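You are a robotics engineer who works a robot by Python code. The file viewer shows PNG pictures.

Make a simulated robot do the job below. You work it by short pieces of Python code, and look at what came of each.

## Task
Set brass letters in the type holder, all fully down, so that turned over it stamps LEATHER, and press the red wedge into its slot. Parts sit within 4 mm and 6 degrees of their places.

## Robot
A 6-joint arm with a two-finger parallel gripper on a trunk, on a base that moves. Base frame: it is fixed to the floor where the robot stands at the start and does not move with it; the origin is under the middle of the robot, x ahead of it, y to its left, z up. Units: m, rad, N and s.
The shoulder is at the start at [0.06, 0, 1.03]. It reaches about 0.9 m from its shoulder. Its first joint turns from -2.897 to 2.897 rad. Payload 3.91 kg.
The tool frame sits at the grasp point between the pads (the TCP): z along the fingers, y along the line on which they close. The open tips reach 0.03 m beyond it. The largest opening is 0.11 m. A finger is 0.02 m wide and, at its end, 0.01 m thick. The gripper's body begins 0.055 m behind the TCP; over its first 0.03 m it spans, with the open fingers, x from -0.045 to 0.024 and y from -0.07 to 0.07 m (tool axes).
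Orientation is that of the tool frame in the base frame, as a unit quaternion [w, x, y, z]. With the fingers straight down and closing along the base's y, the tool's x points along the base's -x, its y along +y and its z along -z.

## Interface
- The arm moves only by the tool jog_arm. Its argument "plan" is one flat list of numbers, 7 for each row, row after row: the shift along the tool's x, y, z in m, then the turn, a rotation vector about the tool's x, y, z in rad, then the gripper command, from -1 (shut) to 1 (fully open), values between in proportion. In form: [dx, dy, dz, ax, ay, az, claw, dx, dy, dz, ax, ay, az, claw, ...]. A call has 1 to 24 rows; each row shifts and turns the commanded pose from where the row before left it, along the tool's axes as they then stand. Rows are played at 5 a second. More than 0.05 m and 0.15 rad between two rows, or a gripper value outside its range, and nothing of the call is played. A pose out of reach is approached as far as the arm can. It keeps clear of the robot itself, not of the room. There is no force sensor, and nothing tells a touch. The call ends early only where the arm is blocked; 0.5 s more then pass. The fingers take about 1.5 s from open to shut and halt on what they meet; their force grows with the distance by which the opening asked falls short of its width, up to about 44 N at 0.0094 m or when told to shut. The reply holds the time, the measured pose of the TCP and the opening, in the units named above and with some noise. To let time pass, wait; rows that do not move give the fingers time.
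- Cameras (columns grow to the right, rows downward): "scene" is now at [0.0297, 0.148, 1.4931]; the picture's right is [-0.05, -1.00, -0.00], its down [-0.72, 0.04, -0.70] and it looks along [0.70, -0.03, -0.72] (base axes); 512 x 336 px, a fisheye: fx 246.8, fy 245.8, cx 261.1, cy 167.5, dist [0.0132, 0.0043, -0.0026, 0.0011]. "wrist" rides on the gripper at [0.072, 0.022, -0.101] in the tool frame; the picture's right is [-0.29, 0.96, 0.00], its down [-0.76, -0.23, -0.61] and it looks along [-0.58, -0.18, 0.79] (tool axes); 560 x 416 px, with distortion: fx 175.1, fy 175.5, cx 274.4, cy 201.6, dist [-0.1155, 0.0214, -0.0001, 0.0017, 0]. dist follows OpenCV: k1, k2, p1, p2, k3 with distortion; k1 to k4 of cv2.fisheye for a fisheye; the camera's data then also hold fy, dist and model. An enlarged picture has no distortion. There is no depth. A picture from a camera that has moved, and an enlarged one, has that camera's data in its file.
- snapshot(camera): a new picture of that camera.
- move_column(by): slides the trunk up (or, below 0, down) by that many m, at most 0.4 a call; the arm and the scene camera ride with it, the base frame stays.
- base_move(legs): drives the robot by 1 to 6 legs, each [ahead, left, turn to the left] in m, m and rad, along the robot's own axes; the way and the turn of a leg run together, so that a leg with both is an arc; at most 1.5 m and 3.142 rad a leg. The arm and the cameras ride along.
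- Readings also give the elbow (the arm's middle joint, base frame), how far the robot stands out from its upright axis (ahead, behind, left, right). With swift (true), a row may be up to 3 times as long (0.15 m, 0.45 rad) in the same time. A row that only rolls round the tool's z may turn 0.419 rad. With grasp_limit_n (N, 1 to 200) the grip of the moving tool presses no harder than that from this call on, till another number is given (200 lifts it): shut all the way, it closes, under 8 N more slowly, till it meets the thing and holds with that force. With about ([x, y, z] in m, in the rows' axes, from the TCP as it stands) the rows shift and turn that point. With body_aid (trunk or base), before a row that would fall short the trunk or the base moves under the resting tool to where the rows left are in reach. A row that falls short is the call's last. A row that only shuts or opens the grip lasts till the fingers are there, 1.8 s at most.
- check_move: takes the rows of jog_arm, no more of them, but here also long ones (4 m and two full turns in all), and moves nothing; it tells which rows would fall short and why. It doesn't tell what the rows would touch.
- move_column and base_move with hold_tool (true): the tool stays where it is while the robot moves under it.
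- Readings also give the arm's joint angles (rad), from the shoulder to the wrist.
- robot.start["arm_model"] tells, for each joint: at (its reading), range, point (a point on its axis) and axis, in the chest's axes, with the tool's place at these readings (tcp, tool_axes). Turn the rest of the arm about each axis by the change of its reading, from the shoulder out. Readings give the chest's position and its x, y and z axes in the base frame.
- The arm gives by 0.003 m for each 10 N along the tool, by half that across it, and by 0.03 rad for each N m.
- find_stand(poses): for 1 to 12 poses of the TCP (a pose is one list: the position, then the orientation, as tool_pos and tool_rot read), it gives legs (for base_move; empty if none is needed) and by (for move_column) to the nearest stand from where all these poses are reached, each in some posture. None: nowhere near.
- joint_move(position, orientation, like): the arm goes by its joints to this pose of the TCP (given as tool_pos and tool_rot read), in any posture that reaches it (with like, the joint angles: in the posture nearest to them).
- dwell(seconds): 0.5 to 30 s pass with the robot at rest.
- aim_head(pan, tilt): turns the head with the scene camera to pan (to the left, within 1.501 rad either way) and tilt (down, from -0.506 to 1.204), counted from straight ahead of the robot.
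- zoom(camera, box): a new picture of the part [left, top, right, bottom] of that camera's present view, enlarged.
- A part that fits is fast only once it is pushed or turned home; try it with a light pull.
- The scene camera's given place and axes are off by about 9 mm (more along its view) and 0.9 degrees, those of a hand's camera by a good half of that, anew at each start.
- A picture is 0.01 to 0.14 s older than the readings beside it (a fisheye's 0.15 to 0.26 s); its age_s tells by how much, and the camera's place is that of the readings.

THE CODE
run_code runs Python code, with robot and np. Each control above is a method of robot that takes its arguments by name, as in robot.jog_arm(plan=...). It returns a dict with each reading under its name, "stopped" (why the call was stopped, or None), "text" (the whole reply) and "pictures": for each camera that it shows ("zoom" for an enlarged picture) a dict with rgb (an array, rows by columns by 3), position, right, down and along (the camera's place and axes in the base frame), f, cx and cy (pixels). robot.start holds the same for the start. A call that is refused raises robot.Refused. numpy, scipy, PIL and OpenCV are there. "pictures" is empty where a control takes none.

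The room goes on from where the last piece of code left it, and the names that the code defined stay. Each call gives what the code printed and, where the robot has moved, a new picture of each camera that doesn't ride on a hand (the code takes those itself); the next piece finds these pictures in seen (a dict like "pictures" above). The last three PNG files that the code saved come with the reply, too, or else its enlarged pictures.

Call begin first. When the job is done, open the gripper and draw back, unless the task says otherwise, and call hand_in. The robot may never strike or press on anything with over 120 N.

Request:
begin()

```text
The code runs in /workdir/runs/start0.
t: 0.0
tool_pos: [0.2877, -0.3375, 1.0629]
tool_rot: [-0.001, 0.002, 1.0, -0.001]
opening: 0.1101
joint angles: [0.976, 0.33, 0.0, 1.503, 0.0, 1.307, -0.974]
elbow: [0.1121, -0.0764, 1.3834]
trunk travel left (down, up): [-0.47, 0.12]
robot x, y, heading: [0.0029, -0.0002, 0.003]
stands out: [0.341, 0.296, 0.296, 0.407]
chest position: [0.0008, -0.0006, 1.0299]
chest axes: [[1.0, 0.0, -0.0002], [0.0, 1.0, 0.0002], [0.0002, -0.0002, 1.0]]
head pan, tilt: [-0.051, 0.799]
at 0 s; pictures: scene
```

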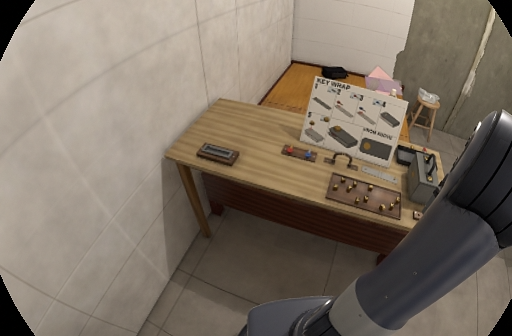

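```python
import json, os
from PIL import Image
print({k:v for k,v in robot.start.items() if k not in('pictures',)})
def save(p,name):
    Image.fromarray(p['rgb']).save(name)
r=robot.zoom(camera='scene',box=[290,65,420,175]); print(r['text']); p=r['pictures']['zoom']; save(p,'z1.png'); print({k:v for k,v in p.items() if k!='rgb'},p['rgb'].shape)
r=robot.zoom(camera='scene',box=[180,125,265,180]); save(r['pictures']['zoom'],'z2.png')
r=robot.zoom(camera='scene',box=[315,145,445,230]); save(r['pictures']['zoom'],'z3.png')
```

```text
{'stopped': None, 'text': 't: 0.0\ntool_pos: [0.2877, -0.3375, 1.0629]\ntool_rot: [-0.001, 0.002, 1.0, -0.001]\nopening: 0.1101\njoint angles: [0.976, 0.33, 0.0, 1.503, 0.0, 1.307, -0.974]\nelbow: [0.1121, -0.0764, 1.3834]\ntrunk travel left (down, up): [-0.47, 0.12]\nrobot x, y, heading: [0.0029, -0.0002, 0.003]\nstands out: [0.341, 0.296, 0.296, 0.407]\nchest position: [0.0008, -0.0006, 1.0299]\nchest axes: [[1.0, 0.0, -0.0002], [0.0, 1.0, 0.0002], [0.0002, -0.0002, 1.0]]\nhead pan, tilt: [-0.051, 0.799]', 't': 0.0, 'tool_pos': [0.2877, -0.3375, 1.0629], 'tool_rot': [-0.001, 0.002, 1.0, -0.001], 'opening': 0.1101, 'joint angles': [0.976, 0.33, 0.0, 1.503, 0.0, 1.307, -0.974], 'elbow': [0.1121, -0.0764, 1.3834], 'trunk travel left (down, up)': [-0.47, 0.12], 'robot x, y, heading': [0.0029, -0.0002, 0.003], 'stands out': [0.341, 0.296, 0.296, 0.407], 'chest position': [0.0008, -0.0006, 1.0299], 'chest axes': [[1.0, 0.0, -0.0002], [0.0, 1.0, 0.0002], [0.0002, -0.0002, 1.0]], 'head pan, tilt': [-0.051, 0.799], 'arm_model': {'at': [0.97616, 0.32987, 0.0, 1.50343, -0.0007, 1.30673, -0.97302], 'range': [[-2.86234, 2.86234], [-1.46608, 2.05949], [0.0, 0.0], [0.03491, 2.6529], [-2.86234, 2.86234], [-2.00713, 2.00713], [-3.00197, 3.00197]], 'point':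 [[0.0598, 0.0002, -0.1655], [0.0598, 0.0002, 0.0002], [0.0796, -0.029, 0.1035], [0.1099, -0.0738, 0.3543], [0.1637, -0.1534, 0.2975], [0.2874, -0.3362, 0.2383], [0.2874, -0.3363, 0.1683]], 'axis': [[0.0002, -0.0002, -1.0], [0.8283, 0.5603, 0.0], [0.0, 0.0, 0.0], [0.8283, 0.5603, 0.0], [0.5411, -0.8, -0.2591], [0.8282, 0.5604, -0.0006], [0.0006, -0.002, -1.0]], 'slides': [False, False, False, False, False, False, False], 'tcp': [0.2875, -0.3366, 0.0333], 'tool_axes': [[-1.0, 0.0029, -0.0006], [0.0029, 1.0, -0.002], [0.0006, -0.002, -1.0]]}}
3.05 times; it has an f, cx and cy of its own
{'position': array([0.0297, 0.148 , 1.4931]), 'right': array([-5.010e-02, -9.987e-01, -2.000e-04]), 'down': array([-0.7158,  0.036 , -0.6973]), 'along': array([ 0.6965, -0.0348, -0.7167]), 'f': 751.9, 'cx': -88.6, 'cy': 437.0, 'age_s': 0.198} (512, 512, 3)
at 0 s; pictures: z1.png, z2.png, z3.png
```

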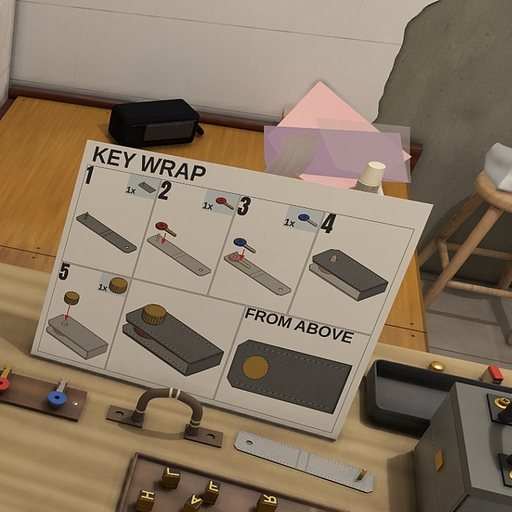

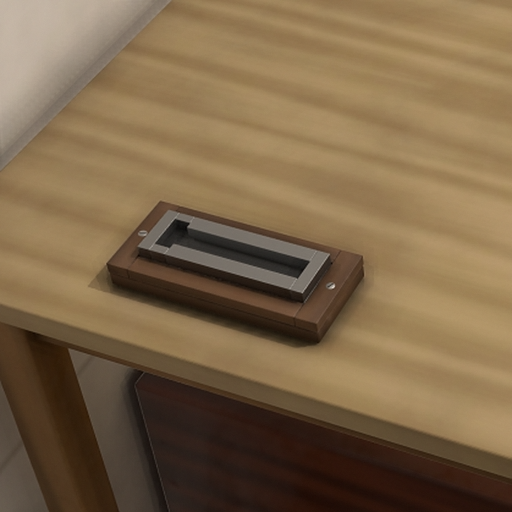

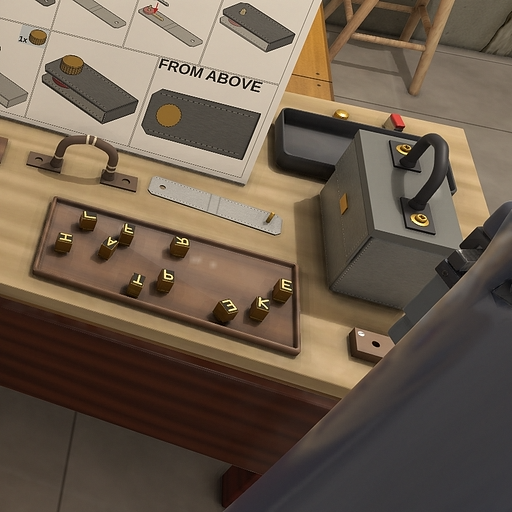

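```python
r=robot.zoom(camera='scene',box=[322,160,407,225]); save(r['pictures']['zoom'],'z1.png')
r=robot.zoom(camera='scene',box=[385,120,465,200]); save(r['pictures']['zoom'],'z2.png')
r=robot.snapshot(camera='wrist'); p=r['pictures']['wrist']; save(p,'w.png'); print({k:v for k,v in p.items() if k!='rgb'},p['rgb'].shape)
print({k:v for k,v in robot.start['pictures']['scene'].items() if k!='rgb'})
```

```text
{'position': array([ 0.2171, -0.3142,  1.1645]), 'right': array([ 2.920e-01,  9.564e-01, -4.000e-04]), 'down': array([ 0.7589, -0.2315,  0.6087]), 'along': array([ 0.5819, -0.1781, -0.7935]), 'f': 175.1, 'cx': 274.4, 'cy': 201.6, 'fy': 175.5, 'dist': array([-1.155e-01,  2.140e-02, -1.000e-04,  1.700e-03,  0.000e+00]), 'model': 'radial', 'age_s': 0.094} (416, 560, 3)
{'position': array([0.0297, 0.148 , 1.4931]), 'right': array([-5.010e-02, -9.987e-01, -2.000e-04]), 'down': array([-0.7158,  0.036 , -0.6973]), 'along': array([ 0.6965, -0.0348, -0.7167]), 'f': 246.8, 'cx': 261.1, 'cy': 167.5, 'fy': 245.8, 'dist': array([ 0.0132,  0.0043, -0.0026,  0.0011]), 'model': 'fisheye', 'age_s': 0.198}
at 0 s; pictures: z1.png, z2.png, w.png
```

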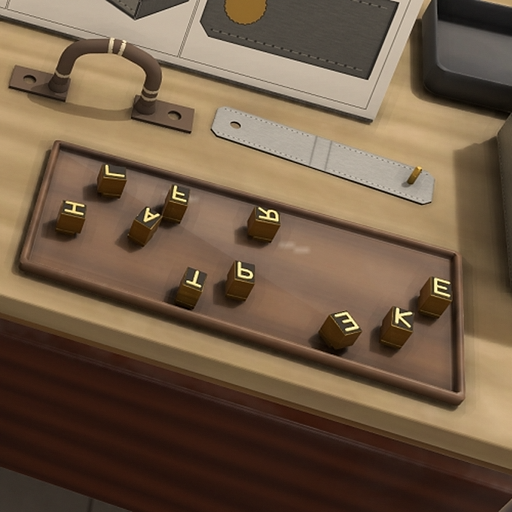

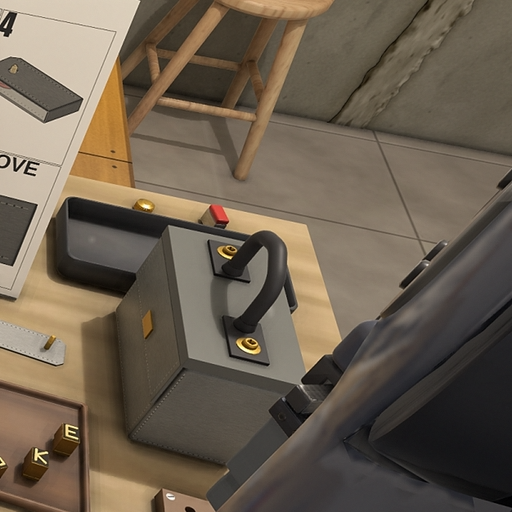

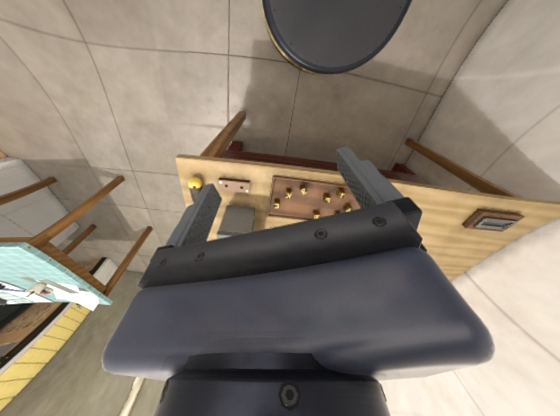

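```python
import cv2
from scipy.spatial.transform import Rotation as Rot
np.set_printoptions(precision=4,suppress=True,linewidth=150)
def Rcam(p): 
    R=np.array([p['right'],p['down'],p['along']],float).T
    U,_,Vt=np.linalg.svd(R); return U@Vt
def Kmat(p): return np.array([[p['f'],0,p['cx']],[0,p.get('fy',p['f']),p['cy']],[0,0,1.]])
def undist(p,uv):
    uv=np.array(uv,float).reshape(-1,1,2)
    m=p.get('model')
    if m=='fisheye': n=cv2.fisheye.undistortPoints(uv,Kmat(p),np.array(p['dist'],float))
    elif m=='radial': n=cv2.undistortPointsIter(uv,Kmat(p),np.array(p['dist'],float),None,None,(3,100,1e-10))
    else: n=cv2.undistortPoints(uv,Kmat(p),None)
    return n.reshape(-1,2)
def ray(p,u,v):
    n=undist(p,[u,v])[0]; d=Rcam(p)@np.array([n[0],n[1],1]); return np.array(p['position'],float),d/np.linalg.norm(d)
def onz(p,u,v,z):
    o,d=ray(p,u,v); return o+d*(z-o[2])/d[2]
def proj(p,P):
    P=np.array(P,float).reshape(-1,3); c=(P-p['position'])@Rcam(p)
    m=p.get('model')
    if m=='fisheye': uv,_=cv2.fisheye.projectPoints(c.reshape(-1,1,3),np.zeros(3),np.zeros(3),Kmat(p),np.array(p['dist'],float))
    else: uv,_=cv2.projectPoints(c.reshape(-1,1,3),np.zeros(3),np.zeros(3),Kmat(p),np.array(p['dist'],float) if m=='radial' else None)
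    return uv.reshape(-1,2)
def tri(obs):
    A=np.zeros((3,3));b=np.zeros(3);rs=[]
    for p,u,v in obs:
        o,d=ray(p,u,v);M=np.eye(3)-np.outer(d,d);A+=M;b+=M@o;rs.append((o,M))
    X=np.linalg.solve(A,b); return X,[round(float(np.linalg.norm(M@(X-o))),4) for o,M in rs]
S0=robot.start['pictures']['scene']; W0=p
r=robot.zoom(camera='wrist',box=[170,110,380,260]); ZW=r['pictures']['zoom']; save(ZW,'zw.png')
r=robot.zoom(camera='scene',box=[322,160,407,225]); ZS=r['pictures']['zoom']
print(tri([(S0,218,153),(W0,493,221)]))
print(tri([(ZS,462,403),(W0,273,175)]))
print(tri([(ZS,460,247),(W0,269,217)]))
```

```text
(array([0.7874, 0.2911, 0.8018]), [0.0057, 0.0057])
(array([ 0.4159, -0.3776,  0.7919]), [0.0032, 0.0032])
(array([ 0.5308, -0.4256,  0.8076]), [0.004, 0.004])
at 0 s; pictures: zw.png
```

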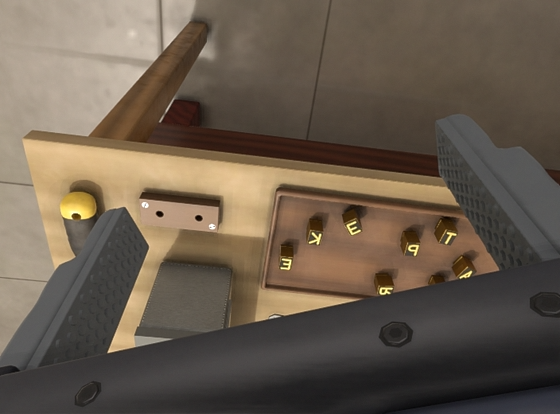

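```python
zt=0.78
for n,uv in dict(fl=(165,153),bl=(220,98),br=(439,151),holder=(218,153),front=(300,195),front2=(408,228),wedge=(425,150),poster1=(300,141),poster2=(388,168),bag=(412,200)).items():
    print(n,onz(S0,*uv,zt))
print('fr',onz(ZW,25,133,zt), onz(ZW,280,160,zt))
for uv in [(212,205),(172,280),(140,335),(255,110)]: print('wall',onz(S0,*uv,0))
r=robot.aim_head(pan=-0.55,tilt=0.7); print(r['text'])
```

```text
fl [0.8361 0.5423 0.78  ]
bl [1.3027 0.3246 0.78  ]
br [ 0.7974 -0.8316  0.78  ]
holder [0.8198 0.2952 0.78  ]
front [ 0.5741 -0.0223  0.78  ]
front2 [ 0.3867 -0.4067  0.78  ]
wedge [ 0.8061 -0.7335  0.78  ]
poster1 [ 0.8829 -0.0724  0.78  ]
poster2 [ 0.6915 -0.444   0.78  ]
bag [ 0.509  -0.4843  0.78  ]
fr [ 0.2973 -0.585   0.78  ] [ 0.3919 -0.3674  0.78  ]
wall [1.1066 0.4621 0.    ]
wall [0.5135 0.6882 0.    ]
wall [0.1327 0.8591 0.    ]
wall [2.384  0.0985 0.    ]
t: 1.3
tool_pos: [0.2877, -0.3375, 1.0629]
tool_rot: [-0.001, 0.002, 1.0, -0.001]
opening: 0.1101
joint angles: [0.976, 0.33, 0.0, 1.503, 0.0, 1.307, -0.974]
elbow: [0.1121, -0.0764, 1.3834]
trunk travel left (down, up): [-0.47, 0.12]
robot x, y, heading: [0.0029, -0.0002, 0.003]
stands out: [0.341, 0.296, 0.296, 0.407]
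chest position: [0.0008, -0.0006, 1.0299]
chest axes: [[1.0, 0.0, -0.0002], [0.0, 1.0, 0.0002], [0.0002, -0.0002, 1.0]]
head pan, tilt: [-0.548, 0.702]
at 1 s; pictures: scene
```

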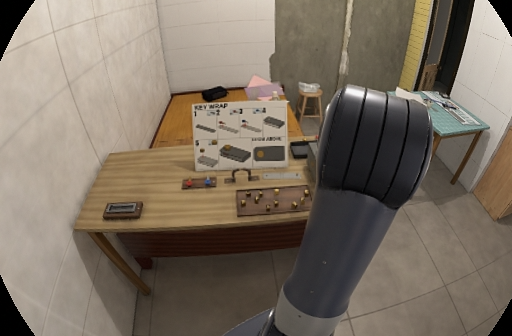

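```python
r=robot.base_move(legs=[[0,0,-0.445],[0.08,0.25,0]]); print(r['text'])
r=robot.aim_head(pan=0,tilt=0.9); print(r['text'])
```

```text
t: 4.5
tool_pos: [0.2926, -0.2374, 1.0629]
tool_rot: [-0.001, 0.221, 0.975, -0.001]
opening: 0.1101
joint angles: [0.976, 0.332, 0.0, 1.503, -0.002, 1.307, -0.972]
elbow: [0.2431, 0.0763, 1.3849]
trunk travel left (down, up): [-0.47, 0.12]
robot x, y, heading: [0.176, 0.1898, -0.44]
stands out: [0.341, 0.296, 0.296, 0.408]
chest position: [0.176, 0.1899, 1.0288]
chest axes: [[0.9036, -0.4284, -0.0001], [0.4284, 0.9036, 0.0007], [-0.0002, -0.0006, 1.0]]
head pan, tilt: [-0.55, 0.702]
t: 5.9
tool_pos: [0.293, -0.2369, 1.0631]
tool_rot: [-0.001, 0.221, 0.975, -0.001]
opening: 0.1101
joint angles: [0.976, 0.33, 0.0, 1.503, 0.0, 1.307, -0.972]
elbow: [0.2431, 0.0763, 1.3849]
trunk travel left (down, up): [-0.47, 0.12]
robot x, y, heading: [0.1761, 0.1897, -0.44]
stands out: [0.342, 0.296, 0.296, 0.407]
chest position: [0.1763, 0.1903, 1.0288]
chest axes: [[0.9036, -0.4284, -0.0002], [0.4284, 0.9036, 0.0002], [0.0001, -0.0003, 1.0]]
head pan, tilt: [0.002, 0.901]
at 6 s; pictures: scene
```

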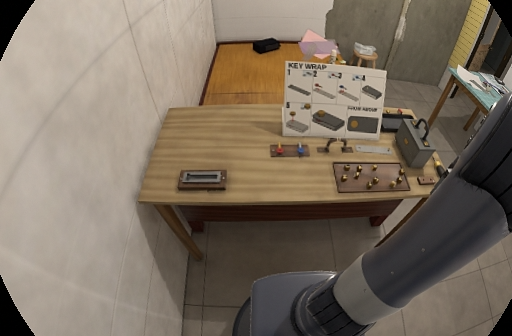

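```python
TH=-0.443
RT=Rot.from_euler('z',TH).as_matrix()   # table->base
def T2B(p): return RT@np.array(p,float)
def B2T(p): return RT.T@np.array(p,float)
def q2R(q): return Rot.from_quat([q[1],q[2],q[3],q[0]]).as_matrix()
def R2q(R):
    q=Rot.from_matrix(R).as_quat(); return [q[3],q[0],q[1],q[2]]
RD=np.diag([-1.,1,-1])
def Rdown(psi_deg): return RT@Rot.from_euler('z',np.radians(psi_deg)).as_matrix()@RD
ST={'claw':1.0}
def upd(r):
    ST['p']=np.array(r['tool_pos']);ST['R']=q2R(r['tool_rot']);ST['r']=r
    if r.get('stopped'): print('STOPPED',r['stopped'])
    return r
def psi_of(R):
    M=RT.T@R@RD.T; e=Rot.from_matrix(M).as_euler('ZYX',degrees=True); return e
def show():
    r=ST['r']; print('t',r['t'],'T',B2T(ST['p']),'ypr',psi_of(ST['R']).round(2),'open',r['opening'],'q',r['joint angles'],'chestz',r['chest position'][2])
def rows_to(p0,R0,p1,R1,claw,step=0.04,astep=0.14,rv=None):
    if rv is None: rv=Rot.from_matrix(R0.T@R1).as_rotvec()
    n=max(1,int(np.ceil(max(np.linalg.norm(p1-p0)/step,np.linalg.norm(rv)/astep))))
    rows=[];R=R0.copy();dR=Rot.from_rotvec(rv/n).as_matrix()
    for i in range(n):
        rows.append(list(R.T@(p1-p0)/n)+list(rv/n)+[claw]);R=R@dR
    return rows
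def play(rows,**kw):
    r=None
    for i in range(0,len(rows),24):
        r=upd(robot.jog_arm(plan=[float(x) for row in rows[i:i+24] for x in row],**kw))
        if r.get('stopped'): break
    return r
ps=[]
for i in range(5):
    r=upd(robot.dwell(seconds=0.5)); print(r['tool_pos'],r['tool_rot'],r['robot x, y, heading'],r['opening'])
S1=seen['scene']
for n,uv in dict(fl=(139,199),bl=(168,108),holder=(203,178),tray1=(337,192),tray2=(411,191),tray3=(334,163),poster=(283,136),poster2=(378,140)).items(): print(n,B2T(onz(S1,*uv,0.78)))
print('postertop',B2T(tri([(S0,315,76),(S1,285,61)])[0]))
show()
```

```text
[0.293, -0.2369, 1.0631] [-0.001, 0.221, 0.975, -0.001] [0.176, 0.1897, -0.44] 0.1101
[0.293, -0.2369, 1.0631] [-0.001, 0.221, 0.975, -0.001] [0.176, 0.1897, -0.44] 0.1101
[0.293, -0.2369, 1.0631] [-0.001, 0.221, 0.975, -0.001] [0.176, 0.1898, -0.44] 0.1101
[0.293, -0.2369, 1.0631] [-0.001, 0.221, 0.975, -0.001] [0.1761, 0.1898, -0.44] 0.1101
[0.293, -0.2369, 1.0631] [-0.001, 0.221, 0.975, -0.001] [0.176, 0.1898, -0.44] 0.1101
fl [0.514  0.8382 0.78  ]
bl [1.0318 0.8578 0.78  ]
holder [0.6106 0.6095 0.78  ]
tray1 [0.5501 0.1368 0.78  ]
tray2 [ 0.5447 -0.1717  0.78  ]
tray3 [0.6813 0.1241 0.78  ]
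poster [0.824 0.312 0.78 ]
poster2 [ 0.8132 -0.1083  0.78  ]
postertop [0.972  0.3099 1.0457]
t 8.5 T [ 0.3663 -0.0884  1.0631] ypr [-0.16  0.09 -0.14] open 0.1101 q [0.976, 0.33, 0.0, 1.503, 0.0, 1.307, -0.972] chestz 1.0288
at 8 s; pictures: scene
```

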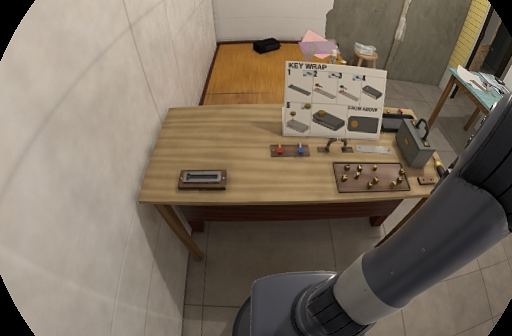

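```python
def goto(pT,psi=None,R=None,claw=None,step=0.04,fix=1,tol=0.0004,**kw):
    p1=T2B(pT); R1=R if R is not None else (Rdown(psi) if psi is not None else ST['R'])
    if claw is not None: ST['claw']=claw
    r=play(rows_to(ST['p'],ST['R'],p1,R1,ST['claw'],step),**kw)
    for k in range(fix):
        if r.get('stopped'): break
        e=np.linalg.norm(p1-ST['p']); a=np.linalg.norm(Rot.from_matrix(ST['R'].T@R1).as_rotvec())
        if e<tol and a<0.004: break
        if e>0.01: print('far off',e); break
        r=play(rows_to(ST['p'],ST['R'],p1,R1,ST['claw'],step),**kw)
    return r
LOG=[]
def snap(name=None,cam='wrist'):
    r=robot.snapshot(camera=cam); p=r['pictures'][cam]
    p['tp']=ST['p'].copy();p['tR']=ST['R'].copy()
    if name: save(p,name)
    return p
def zoom(box,name=None,cam='wrist'):
    r=robot.zoom(camera=cam,box=[int(round(b)) for b in box]); p=r['pictures']['zoom']
    p['tp']=ST['p'].copy();p['tR']=ST['R'].copy()
    if name: save(p,name)
    return p
goto([0.5,-0.02,1.0],psi=0,fix=0);show()
goto([0.65,-0.02,0.93],psi=0,fix=0);show()
A1=snap('w.png')
```

```text
t 10.6 T [ 0.4995 -0.0221  0.9997] ypr [-0.16  0.09 -0.14] open 0.1101 q [0.639, 0.51, 0.0, 1.456, -0.002, 1.175, -0.635] chestz 1.0292
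t 12.1 T [ 0.648  -0.0167  0.9288] ypr [ 0.31 -0.11  0.02] open 0.1101 q [0.48, 0.908, 0.0, 1.011, 0.0, 1.222, -0.485] chestz 1.0292
at 12 s; pictures: scene, w.png
```

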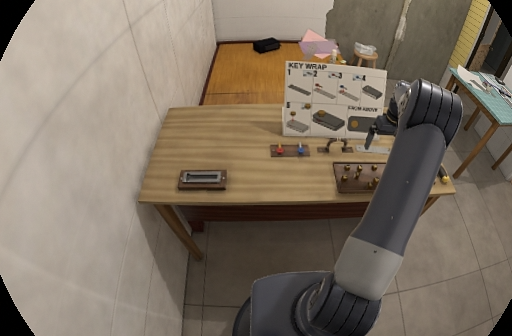

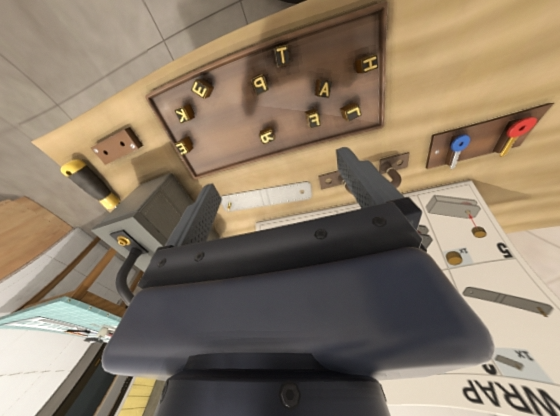

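```python
def ortho(p,u0,u1,v0,v1,z,res=0.0003):
    # image up = +u, image right = -v
    us=np.arange(u1,u0,-res); vs=np.arange(v1,v0,-res)
    V,U=np.meshgrid(vs,us)
    P=np.stack([U.ravel(),V.ravel(),np.full(U.size,z)],1)@RT.T
    c=(P-p['position'])@Rcam(p); x=c[:,0]/c[:,2];y=c[:,1]/c[:,2]
    if p.get('model')=='radial':
        k1,k2,p1,p2,k3=p['dist'];r2=x*x+y*y;g=1+k1*r2+k2*r2*r2
        x,y=x*g+2*p1*x*y+p2*(r2+2*x*x),y*g+p1*(r2+2*y*y)+2*p2*x*y
    elif p.get('model')=='fisheye':
        k=p['dist'];rr=np.hypot(x,y);t=np.arctan(rr);td=t*(1+k[0]*t**2+k[1]*t**4+k[2]*t**6+k[3]*t**8);x,y=x*td/rr,y*td/rr
    mx=(p['f']*x+p['cx']).reshape(U.shape).astype(np.float32);my=(p.get('fy',p['f'])*y+p['cy']).reshape(U.shape).astype(np.float32)
    mx[(c[:,2]<=0).reshape(U.shape)]=-100
    return cv2.remap(p['rgb'],mx,my,cv2.INTER_CUBIC)
Z=zoom([150,20,400,180],'z1.png'); print({k:v for k,v in Z.items() if k!='rgb'})
Za=zoom([280,35,395,135],'z2.png')
Image.fromarray(ortho(Z,0.52,0.70,-0.19,0.16,0.805)).save('o.png')
print(ST['r']['text'])
```

```text
{'position': array([ 0.5222, -0.2435,  1.0304]), 'right': array([ 0.6672,  0.7449, -0.0001]), 'down': array([ 0.5913, -0.5296,  0.6082]), 'along': array([ 0.453 , -0.4059, -0.7937]), 'f': 333.2, 'cx': 281.1, 'cy': 430.9, 'age_s': 0.095, 'tp': array([ 0.5783, -0.2929,  0.9288]), 'tR': array([[-0.9058,  0.4237,  0.002 ],
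       [ 0.4237,  0.9058, -0.0004],
       [-0.002 ,  0.0004, -1.    ]])}
t: 12.1
tool_pos: [0.5783, -0.2929, 0.9288]
tool_rot: [0.001, 0.217, 0.976, 0.0]
opening: 0.1101
joint angles: [0.48, 0.908, 0.0, 1.011, 0.0, 1.222, -0.485]
elbow: [0.3936, -0.0496, 1.2749]
joints allow a turn about the tool's z of: [3.491, -2.443]
trunk travel left (down, up): [-0.47, 0.12]
robot x, y, heading: [0.176, 0.1898, -0.44]
stands out: [0.622, 0.296, 0.296, 0.335]
chest position: [0.1762, 0.19, 1.0292]
chest axes: [[0.9036, -0.4284, -0.0009], [0.4284, 0.9036, 0.0002], [0.0008, -0.0006, 1.0]]
head pan, tilt: [0.002, 0.901]
at 12 s; pictures: z1.png, z2.png, o.png
```

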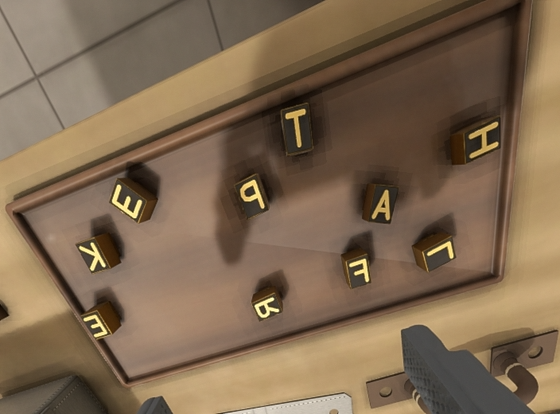

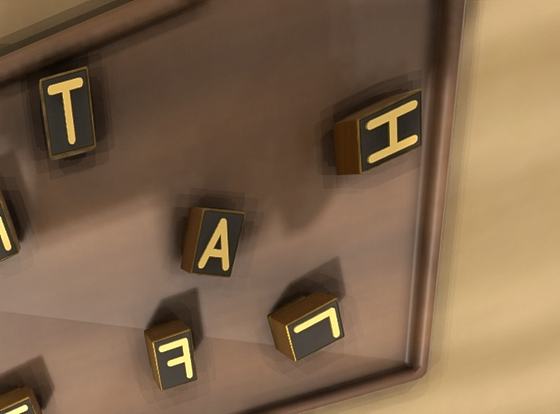

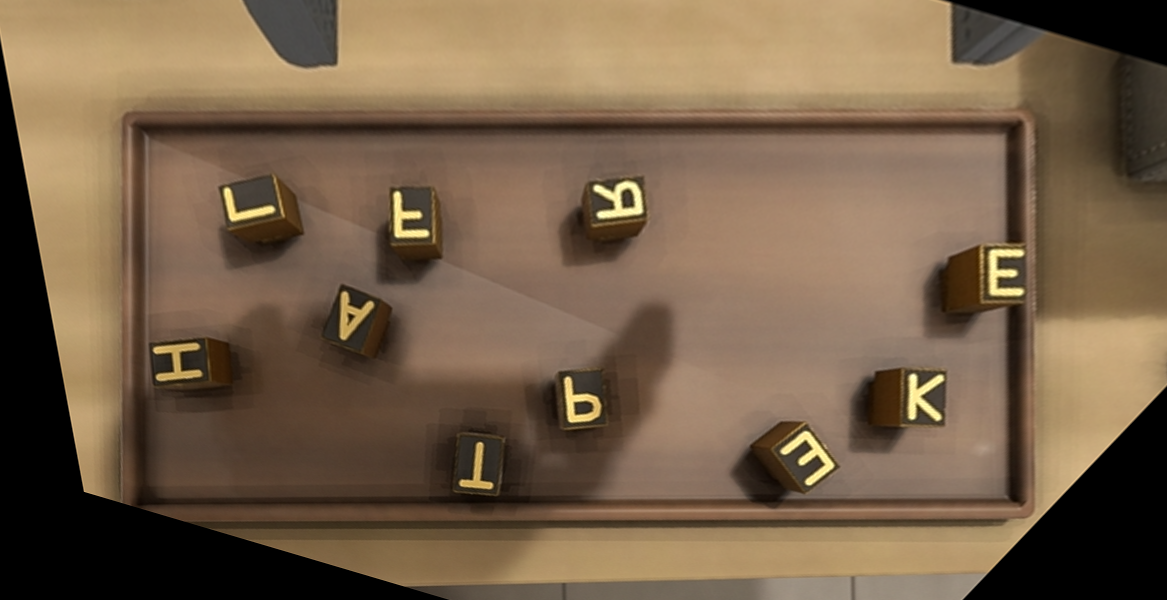

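```python
def campose():
    # nominal wrist camera from the present tool pose
    R=ST['R']@RCT; return dict(position=ST['p']+ST['R']@np.array([0.072,0.022,-0.101]),right=R[:,0],down=R[:,1],along=R[:,2],f=175.1,fy=175.5,cx=274.4,cy=201.6,dist=np.array([-0.1155,0.0214,-0.0001,0.0017,0]),model='radial')
RCT=A1['tR'].T@Rcam(A1); print(RCT)
def zoomT(u0,u1,v0,v1,z,name=None):
    c=campose(); uv=proj(c,[T2B([a,b,z]) for a in (u0,(u0+u1)/2,u1) for b in (v0,(v0+v1)/2,v1)])
    lo=np.maximum(uv.min(0),[0,0]);hi=np.minimum(uv.max(0),[560,416])
    return zoom([lo[0],lo[1],hi[0],hi[1]],name)
def Rtilt(psi,ax,ay):
    return Rdown(psi)@Rot.from_rotvec(np.radians([ax,ay,0])).as_matrix()
def aim(target,psi,ax=0,ay=0,h=0.10,back=0.045):
    # put TCP so that target is h along the tool z and 'back' toward the camera side
    R=Rtilt(psi,ax,ay); p=T2B(target)-R@np.array([back,0.01,h]); return B2T(p),R
CAL=[Z]
tg=[0.62,0.05,0.81]
for psi,ax,ay in [(0,0,0),(0,18,0),(0,-18,0),(0,0,18),(0,0,-15),(60,0,0),(120,0,0)]:
    pT,R=aim(tg,psi,ax,ay)
    goto(pT,R=R,fix=0); show()
    upd(robot.dwell(seconds=0.5))
    CAL.append(zoomT(0.545,0.665,-0.015,0.125,0.81))
ims=[ortho(c,0.54,0.67,-0.02,0.13,0.805,0.0005) for c in CAL]
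Image.fromarray(np.vstack([np.hstack(ims[:4]),np.hstack(ims[4:8])])).save('o.png')
```

```text
[[-0.2887 -0.7612 -0.5808]
 [ 0.9574 -0.2289 -0.176 ]
 [ 0.0011 -0.6068  0.7948]]
t 13.0 T [0.6688 0.0396 0.911 ] ypr [-0.16  0.11 -0.03] open 0.1101 q [0.375, 0.915, 0.0, 1.058, -0.002, 1.168, -0.372] chestz 1.0292
t 14.5 T [0.6626 0.0712 0.9097] ypr [ -0.23  -0.06 -17.92] open 0.1101 q [0.215, 0.857, 0.0, 1.21, -0.356, 1.035, -0.035] chestz 1.0301
t 16.4 T [0.6647 0.0074 0.9001] ypr [ 0.48  0.11 18.13] open 0.1101 q [0.522, 1.051, 0.0, 0.86, 0.276, 1.4, -0.6] chestz 1.0302
t 18.1 T [0.6935 0.0416 0.8931] ypr [-0.12 17.78 -0.13] open 0.1101 q [0.323, 1.203, 0.0, 0.581, -0.098, 1.651, -0.312] chestz 1.0302
t 20.0 T [0.638  0.0383 0.9178] ypr [ -0.13 -15.22  -0.09] open 0.1101 q [0.438, 0.738, 0.0, 1.388, 0.157, 0.777, -0.534] chestz 1.0301
t 22.4 T [0.6512 0.0843 0.9102] ypr [59.93 -0.21  0.29] open 0.1101 q [0.311, 0.846, 0.0, 1.19, 0.003, 1.11, -1.36] chestz 1.0301
t 24.8 T [0.6069 0.0951 0.9101] ypr [120.16   0.16   0.01] open 0.1101 q [0.316, 0.738, 0.0, 1.391, -0.002, 1.009, -2.41] chestz 1.0301
at 25 s; pictures: scene, o.png
```

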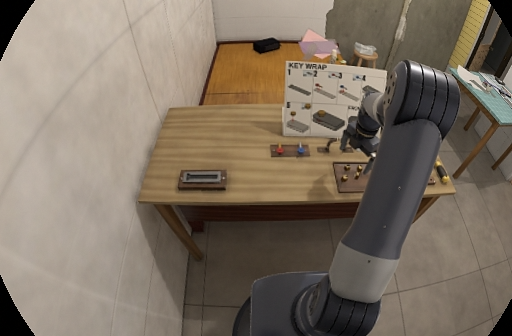

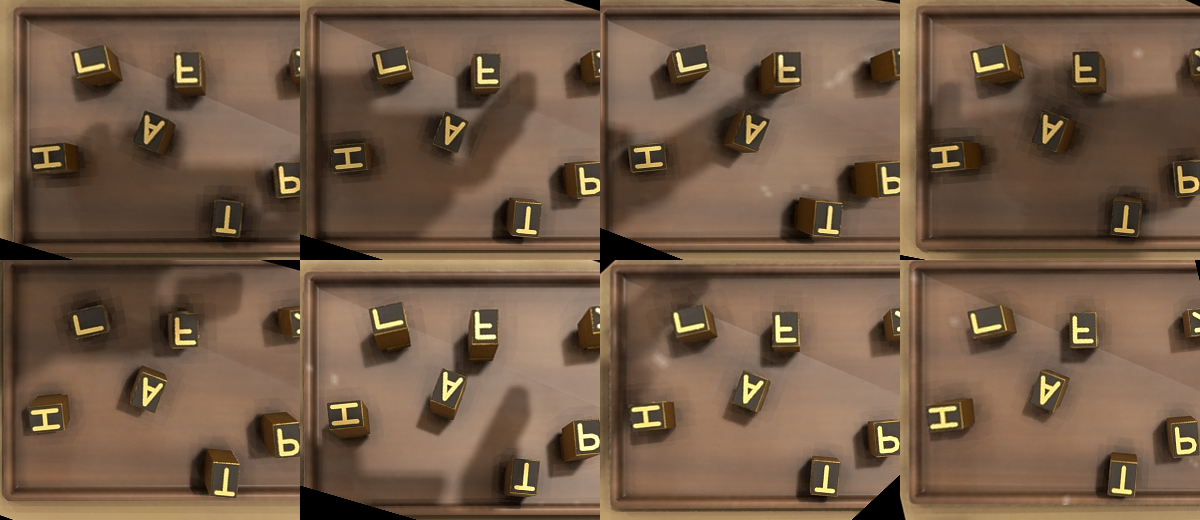

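```python
for psi,ax,ay,h in [(90,0,0,0.06),(20,0,0,0.055),(-40,0,0,0.16),(-90,0,0,0.06),(-130,0,0,0.10)]:
    pT,R=aim(tg,psi,ax,ay,h=h)
    goto(pT,R=R,fix=0); show()
    upd(robot.dwell(seconds=0.5))
    CAL.append(zoomT(0.545,0.665,-0.015,0.125,0.81))
ims=[ortho(c,0.54,0.67,-0.02,0.13,0.805,0.0005) for c in CAL[7:]]
Image.fromarray(np.vstack([np.hstack(ims[:3]),np.hstack(ims[3:6])])).save('o.png')
```

```text
t 26.6 T [0.6306 0.0958 0.8702] ypr [90.06  0.16 -0.04] open 0.1101 q [0.302, 0.855, 0.0, 1.321, -0.002, 0.96, -1.873] chestz 1.0302
t 29.2 T [0.6657 0.0533 0.8632] ypr [19.65 -0.01 -0.11] open 0.1101 q [0.353, 0.969, 0.0, 1.115, -0.002, 1.056, -0.693] chestz 1.0301
t 31.7 T [0.6476 0.0125 0.9699] ypr [-40.12   0.09   0.35] open 0.1101 q [0.435, 0.824, 0.0, 1.033, 0.005, 1.286, 0.265] chestz 1.0301
t 34.2 T [0.6081 0.0074 0.8704] ypr [-89.68   0.06  -0.1 ] open 0.1101 q [0.473, 0.89, 0.0, 1.253, -0.002, 1.0, 1.091] chestz 1.0301
t 36.3 T [0.5817 0.0215 0.9099] ypr [-130.02    0.09    0.14] open 0.1101 q [0.471, 0.75, 0.0, 1.372, 0.0, 1.016, 1.798] chestz 1.0301
at 37 s; pictures: scene, o.png
```

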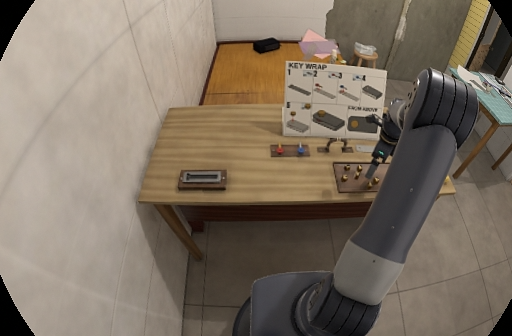

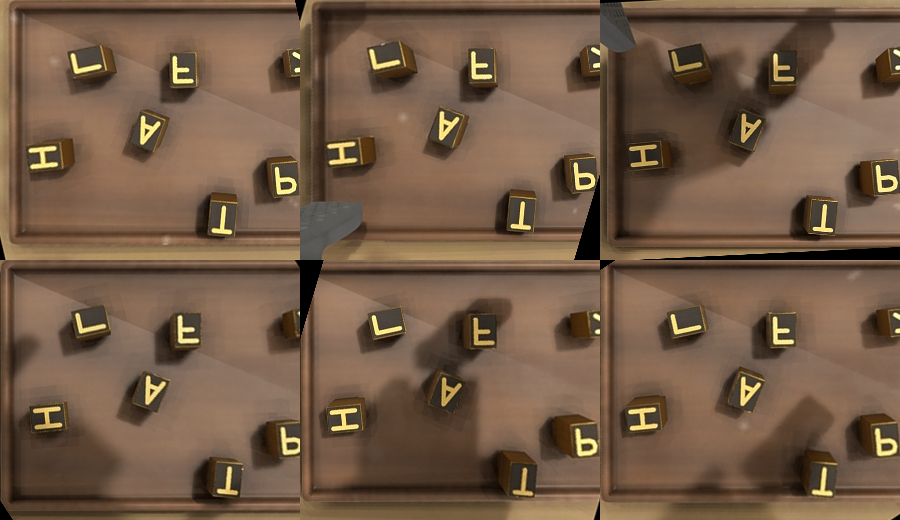

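```python
from scipy import ndimage as ndi
from scipy.optimize import least_squares
def px2T(col,row,u1,v1,res): return np.array([u1-row*res,v1-col*res])
approx={n:px2T(c,r,0.70,0.16,0.0003) for n,(c,r) in dict(L=(247,200),F=(411,213),R=(618,199),E1=(1004,272),H=(177,362),A=(354,314),P=(582,400),T=(479,465),E2=(805,457),K=(925,397)).items()}
def glyph(p,c,z,half=0.014,res=0.0001):
    im=ortho(p,c[0]-half,c[0]+half,c[1]-half,c[1]+half,z,res)
    g=im[...,1].astype(float)
    n=g.shape[0]; yy,xx=np.mgrid[:g.shape[0],:g.shape[1]]
    cen=np.hypot(yy-n/2,xx-n/2)<0.009/res
    hi=np.percentile(g[cen],95); lo=np.percentile(g[cen],25)
    m=g>(0.55*hi+0.45*lo)
    m=ndi.binary_opening(m,iterations=3)
    lab,k=ndi.label(m)
    if k==0: return None,im,m
    s=ndi.sum(m&cen,lab,range(1,k+1)); m=lab==(1+np.argmax(s))
    r,cc=ndi.center_of_mass(m)
    return (px2T(cc,r,c[0]+half,c[1]+half,res),m.sum()*res*res*1e6),im,m
OBS=[];tiles=[]
for nme in ['L','F','H','A','T','P']:
    row=[]
    for i,c in enumerate(CAL):
        g,im,m=glyph(c,approx[nme],0.805)
        im=im.copy(); im[m^ndi.binary_erosion(m,iterations=2)]=[255,0,0]; row.append(cv2.resize(im,(110,110),interpolation=cv2.INTER_AREA))
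        if g is not None: OBS.append((i,nme,proj(c,T2B([*g[0],0.805]))[0],g[1]))
    tiles.append(np.hstack(row)); print(nme,[round(o[3]) for o in OBS if o[1]==nme])
Image.fromarray(np.vstack(tiles)).save('o.png')
```

```text
L [46, 43, 46, 47, 46, 46, 47, 47, 48, 48, 46, 45, 45]
F [58, 57, 58, 58, 56, 60, 59, 57, 58, 59, 60, 57, 58]
H [71, 68, 67, 69, 69, 68, 71, 70, 71, 68, 69, 70, 71]
A [64, 60, 62, 63, 61, 62, 62, 61, 61, 61, 62, 61, 61]
T [45, 44, 45, 44, 45, 44, 45, 45, 44, 44, 45, 44, 46]
P [65, 66, 67, 65, 67, 68, 66, 64, 65, 65, 67, 66, 67]
at 37 s; pictures: o.png
```

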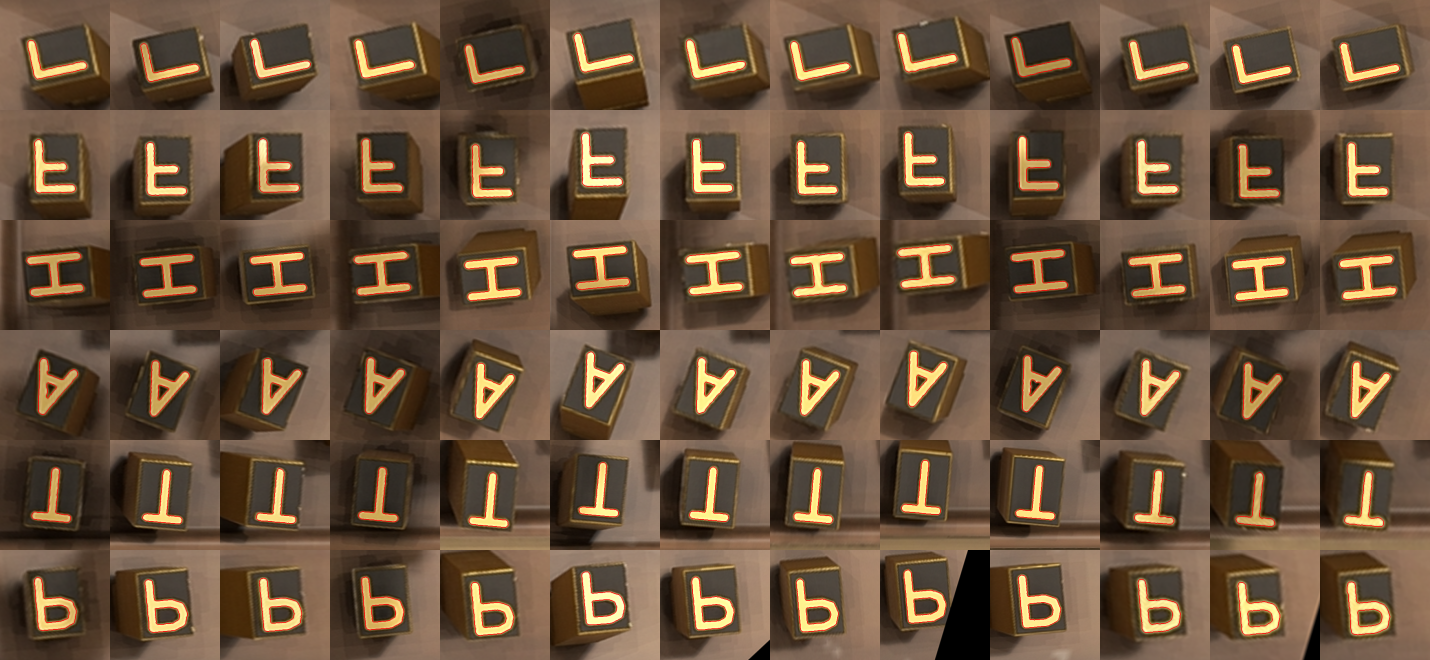

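```python
names=['L','F','H','A','T','P']
def corr(p,d):
    q=dict(p); R=Rcam(p); q['position']=np.array(p['position'])+R@d[:3]; R2=R@Rot.from_rotvec(d[3:6]).as_matrix()
    q['right'],q['down'],q['along']=R2.T; return q
def resid(x,nf=False):
    d=x[:6];P=x[6:24].reshape(-1,3);out=[]
    cs=[corr(c,d) for c in CAL]
    for i,n,uv,a in OBS:
        X=P[names.index(n)]; w=B2T(onz(cs[i],*uv,X[2]))
        out+=list((w-X)[:2]*1000)
    return np.array(out)
x0=np.r_[np.zeros(6),np.array([[*approx[n],0.805] for n in names]).ravel()]
s=least_squares(resid,x0,x_scale=0.001)
print('d',s.x[:3]*1000,np.degrees(s.x[3:6]),'in tool',RCT@s.x[:3]*1000); print(s.x[6:].reshape(-1,3)); e=s.fun.reshape(-1,2); print('rms',np.sqrt((e**2).mean()))
cov=np.linalg.inv(s.jac.T@s.jac)*(e**2).mean(); print('sd',np.sqrt(np.diag(cov))[:9]*1000)
for i in range(len(CAL)): print(i,np.mean([e[k] for k,o in enumerate(OBS) if o[0]==i],0).round(2),np.std([e[k] for k,o in enumerate(OBS) if o[0]==i],0).round(2), (CAL[i]['tR'].T@(CAL[i]['position']-CAL[i]['tp'])))
DC=s.x[:6].copy()
```

```text
d [ 0.1823  2.2882 -3.7974] [0.0794 0.1134 0.2015] in tool [ 0.411   0.3194 -4.4066]
[[ 0.6373  0.0885  0.8088]
 [ 0.6339  0.0398  0.8087]
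 [ 0.5915  0.1084  0.8089]
 [ 0.6052  0.0561  0.8086]
 [ 0.5579  0.0183  0.8083]
 [ 0.5783 -0.0128  0.8081]]
rms 0.569122522390969
sd [0.5178 0.6196 0.8932 2.4456 3.1699 3.5589 0.2698 0.2857 0.7436]
0 [-0.01  0.02] [0.08 0.08] [ 0.0715  0.021  -0.1017]
1 [-0.73 -0.78] [0.17 0.24] [ 0.0745  0.0204 -0.1006]
2 [-0.14 -0.05] [0.12 0.17] [ 0.0718  0.0205 -0.101 ]
3 [ 0.02 -0.67] [0.06 0.07] [ 0.0715  0.0219 -0.1021]
4 [-0.26  0.43] [0.08 0.06] [ 0.0723  0.0214 -0.1006]
5 [0.45 0.48] [0.06 0.13] [ 0.071   0.0226 -0.1018]
6 [-0.7  -0.69] [0.06 0.13] [ 0.0731  0.0212 -0.1007]
7 [-0.84 -0.29] [0.09 0.14] [ 0.0721  0.0229 -0.1012]
8 [1.17 0.83] [0.04 0.1 ] [ 0.0727  0.0217 -0.1006]
9 [0.3 0.9] [0.06 0.08] [ 0.0719  0.0226 -0.1025]
10 [ 0.44 -0.73] [0.06 0.15] [ 0.0712  0.021  -0.1023]
11 [-0.06  0.46] [0.05 0.05] [ 0.0726  0.0201 -0.1011]
12 [0.37 0.1 ] [0.15 0.09] [ 0.0725  0.0221 -0.1013]
at 37 s; pictures: none, as the robot has not moved
```

```python
CAL0=list(CAL)
def fromtool(c):
    q=dict(c);R=c['tR']@RCT;q['position']=c['tp']+c['tR']@np.array([0.072,0.022,-0.101]);q['right'],q['down'],q['along']=R.T;return q
for c in CAL0: print(np.degrees(Rot.from_matrix((c['tR']@RCT).T@Rcam(c)).as_rotvec()).round(2), (c['position']-fromtool(c)['position'])*1000)
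def mix(c,w):
    a=fromtool(c);q=dict(c);q['position']=w*a['position']+(1-w)*c['position']
    for k in('right','down','along'): q[k]=w*a[k]+(1-w)*c[k]
    return q
for w in (0,0.25,0.5,0.75,1):
    CAL=[mix(c,w) for c in CAL0]
    s=least_squares(resid,x0,x_scale=0.001); print(w,np.sqrt((s.fun**2).mean()),RCT@s.x[:3]*1000,np.degrees(s.x[3:6]),s.x[8])
CAL=CAL0
for i in range(4):
    r=upd(robot.dwell(seconds=0.5)); p=snap(); print(r['tool_pos'],r['tool_rot'],r['joint angles'],p['position'],p['along'],p['right'])
```

```text
[ 0. -0. -0.] [-0.008  -1.0795  0.7312]
[-0.08 -0.11  0.05] [-2.9259 -0.3395 -0.3691]
[-0.13  0.07  0.17] [-0.4142 -1.3897  0.4862]
[-0.09 -0.12  0.06] [ 0.2325 -0.6214  1.0135]
[-0.17 -0.02  0.12] [-0.5944 -0.3464 -0.3324]
[-0.14 -0.02  0.09] [0.9715 0.1701 1.0121]
[-0.08  0.04  0.07] [-0.4583 -1.244  -0.2964]
[-0.06 -0.11  0.2 ] [-0.8669 -0.2023  0.1943]
[-0.09 -0.14 -0.  ] [-0.0359 -0.7662 -0.3848]
[-0.03 -0.01  0.05] [0.1334 0.6191 1.4513]
[-0.08  0.07 -0.02] [-0.5488 -1.1011  1.271 ]
[0.02 0.13 0.14] [-1.4191  1.3341  0.0657]
[-0.19 -0.    0.07] [0.517  0.1795 0.338 ]
0 0.569122522390969 [ 0.411   0.3194 -4.4066] [0.0794 0.1134 0.2015] 0.8087899102617513
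0.25 0.45900327291933884 [ 0.9023  0.372  -4.0071] [-0.073   0.0773  0.2751] 0.8083247432211341
0.5 0.42307573695756034 [ 1.3796  0.4331 -3.609 ] [-0.2226  0.0375  0.3491] 0.8078617091143523
0.75 0.47865218476980204 [ 1.8428  0.5029 -3.2127] [-0.3692 -0.0059  0.4235] 0.807400894053466
1 0.6010810720224374 [ 2.2916  0.5814 -2.8186] [-0.5128 -0.0532  0.4983] 0.8069423828979719
[0.5352, -0.2303, 0.9101] [0.001, 0.977, 0.213, 0.001] [0.471, 0.752, 0.0, 1.368, 0.0, 1.018, 1.798] [ 0.6101 -0.2199  1.0116] [-0.6019 -0.0834 -0.7942] [ 0.1353 -0.9908  0.0014]
[0.5352, -0.2303, 0.9101] [0.001, 0.977, 0.213, 0.001] [0.471, 0.752, 0.0, 1.368, 0.0, 1.018, 1.798] [ 0.6101 -0.2199  1.0116] [-0.6019 -0.0835 -0.7942] [ 0.1354 -0.9908  0.0015]
[0.5352, -0.2303, 0.9101] [0.001, 0.977, 0.213, 0.001] [0.471, 0.752, 0.0, 1.368, 0.0, 1.018, 1.798] [ 0.6101 -0.2199  1.0116] [-0.6019 -0.0835 -0.7942] [ 0.1354 -0.9908  0.0015]
[0.5352, -0.2303, 0.9101] [0.001, 0.977, 0.213, 0.001] [0.471, 0.752, 0.0, 1.368, 0.0, 1.018, 1.798] [ 0.6101 -0.2199  1.0116] [-0.6019 -0.0835 -0.7942] [ 0.1354 -0.9908  0.0015]
at 39 s; pictures: scene
```

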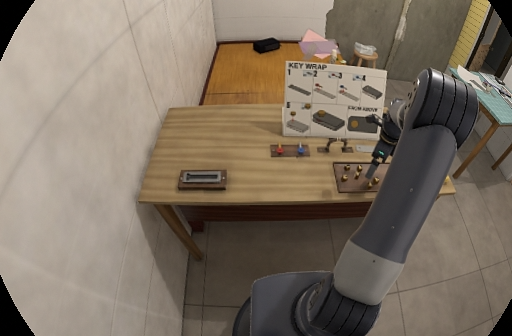

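```python
CAL=[mix(c,0.5) for c in CAL0]
# better nominal camera rotation in tool
RCT=Rot.from_matrix([c['tR'].T@Rcam(c) for c in CAL0]).mean().as_matrix()
PCT=np.array([0.072,0.022,-0.101])
CAL=[mix(c,0.5) for c in CAL0]
s=least_squares(resid,x0,x_scale=0.001); DC=s.x[:6].copy(); print(DC,np.sqrt((s.fun**2).mean()),s.x[6:].reshape(-1,3))
CM={'p':ST['p'].copy(),'R':ST['R'].copy()}
INN=[]
def go(pT,psi=None,R=None,claw=None,step=0.04,gain=0.25,verbose=True,**kw):
    p1=T2B(pT); R1=R if R is not None else (Rdown(psi) if psi is not None else CM['R'].copy())
    if claw is not None: ST['claw']=claw
    r=play(rows_to(CM['p'],CM['R'],p1,R1,ST['claw'],step),**kw)
    e=ST['p']-p1; a=Rot.from_matrix(ST['R']@R1.T).as_rotvec()
    INN.append(np.r_[B2T(e),B2T(a)])
    if verbose: print('t',r['t'],'to',np.array(pT),'err mm',(B2T(e)*1000).round(1),'deg',np.degrees(B2T(a)).round(2),'open',r['opening'],'q7',r['joint angles'][6])
    if r.get('stopped') or np.linalg.norm(e)>0.008: print('!! off',r['text']); gain=1
    CM['p']=p1+gain*e; CM['R']=Rot.from_rotvec(gain*a).as_matrix()@R1
    return r
go([0.58,0.10,0.95],psi=-90,gain=0)
go([0.58,0.35,0.95],psi=-45,gain=0)
go([0.65,0.60,0.93],psi=0,gain=0)
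upd(robot.dwell(seconds=0.5))
snap('w.png'); H=[zoomT(0.56,0.66,0.51,0.70,0.80,'z1.png')]
Image.fromarray(ortho(corr(mix(H[0],0.5),DC),0.55,0.66,0.50,0.70,0.805,0.0002)).save('o.png')
```

```text
[ 0.      0.001  -0.0037 -0.0031  0.0008  0.0054] 0.423066140917527 [[ 0.6375  0.0886  0.8079]
 [ 0.6339  0.0399  0.8079]
 [ 0.5917  0.1086  0.808 ]
 [ 0.6052  0.0563  0.8078]
 [ 0.5579  0.0186  0.8078]
 [ 0.5783 -0.0124  0.8077]]
t 40.2 to [0.58 0.1  0.95] err mm [-0.8  0.7  0.8] deg [ 0.07 -0.32 -0.1 ] open 0.1101 q7 1.248
t 42.7 to [0.58 0.35 0.95] err mm [-1.3  1.2  1.3] deg [-0.15 -0.21 -0.08] open 0.1101 q7 1.018
t 44.6 to [0.65 0.6  0.93] err mm [-2.2 -0.1  2.3] deg [-0.27  0.17 -0.05] open 0.1101 q7 0.606
at 45 s; pictures: scene, w.png, z1.png, o.png
```

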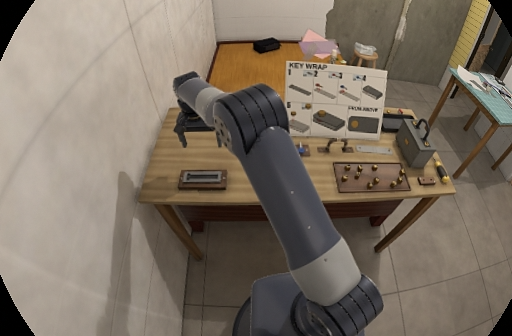

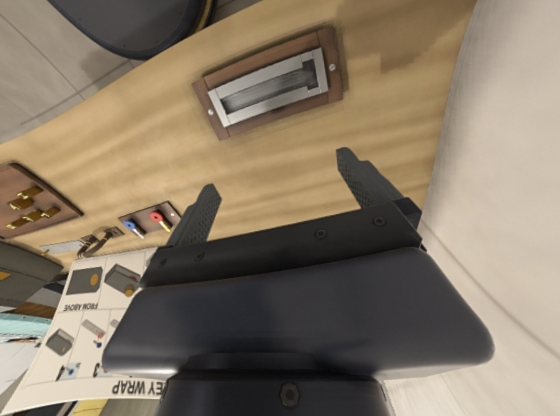

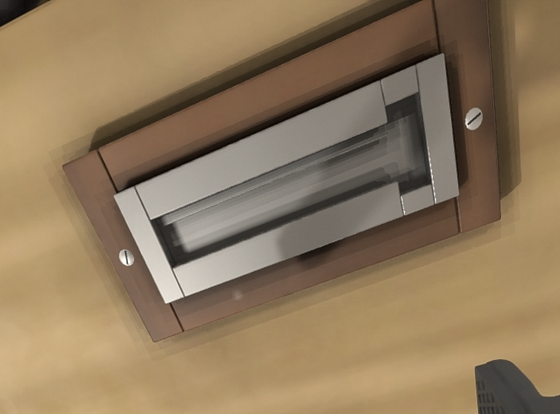

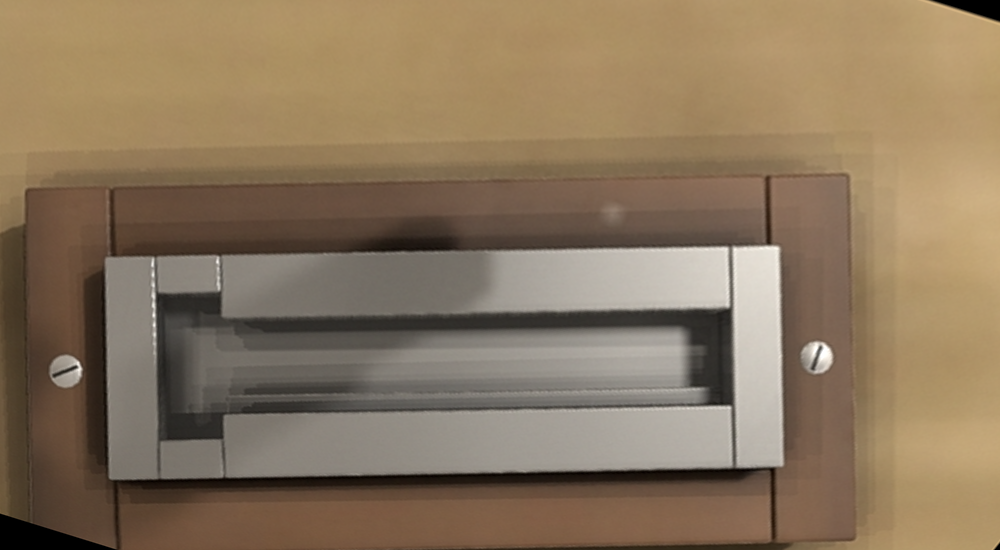

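```python
def C(p): return corr(mix(p,0.5),DC)
tgH=[0.59,0.61,0.805]
for i,(psi,ax,ay,h,back) in enumerate([(0,0,0,0.06,0.02),(0,0,0,0.06,0.12),(90,0,0,0.06,0.03),(-90,0,0,0.06,0.03)]):
    pT,R=aim(tgH,psi,ax,ay,h=h,back=back)
    go(pT,R=R)
    upd(robot.dwell(seconds=0.5))
    H.append(zoomT(0.56,0.62,0.535,0.685,0.80))
Image.fromarray(np.vstack([ortho(C(h),0.555,0.625,0.52,0.70,0.805,0.0002) for h in H[1:3]])).save('o1.png')
Image.fromarray(np.vstack([ortho(C(h),0.555,0.625,0.52,0.70,0.805,0.0002) for h in H[3:5]])).save('o2.png')
```

```text
t 45.9 to [0.61  0.6   0.865] err mm [-0.2 -0.6  2. ] deg [-0.14  0.09 -0.02] open 0.1101 q7 0.642
t 47.4 to [0.71  0.6   0.865] err mm [-0.2  0.1 -0.9] deg [-0.08  0.34 -0.16] open 0.1101 q7 0.555
t 50.7 to [0.6   0.64  0.865] err mm [-0.4 -0.4 -3.2] deg [-0.28 -0.23 -0.04] open 0.1101 q7 -0.86
t 56.3 to [0.58  0.58  0.865] err mm [ 0.1  0.5 -2.9] deg [ 0.04 -0.16 -0.19] open 0.1101 q7 2.218
at 57 s; pictures: scene, o1.png, o2.png
```

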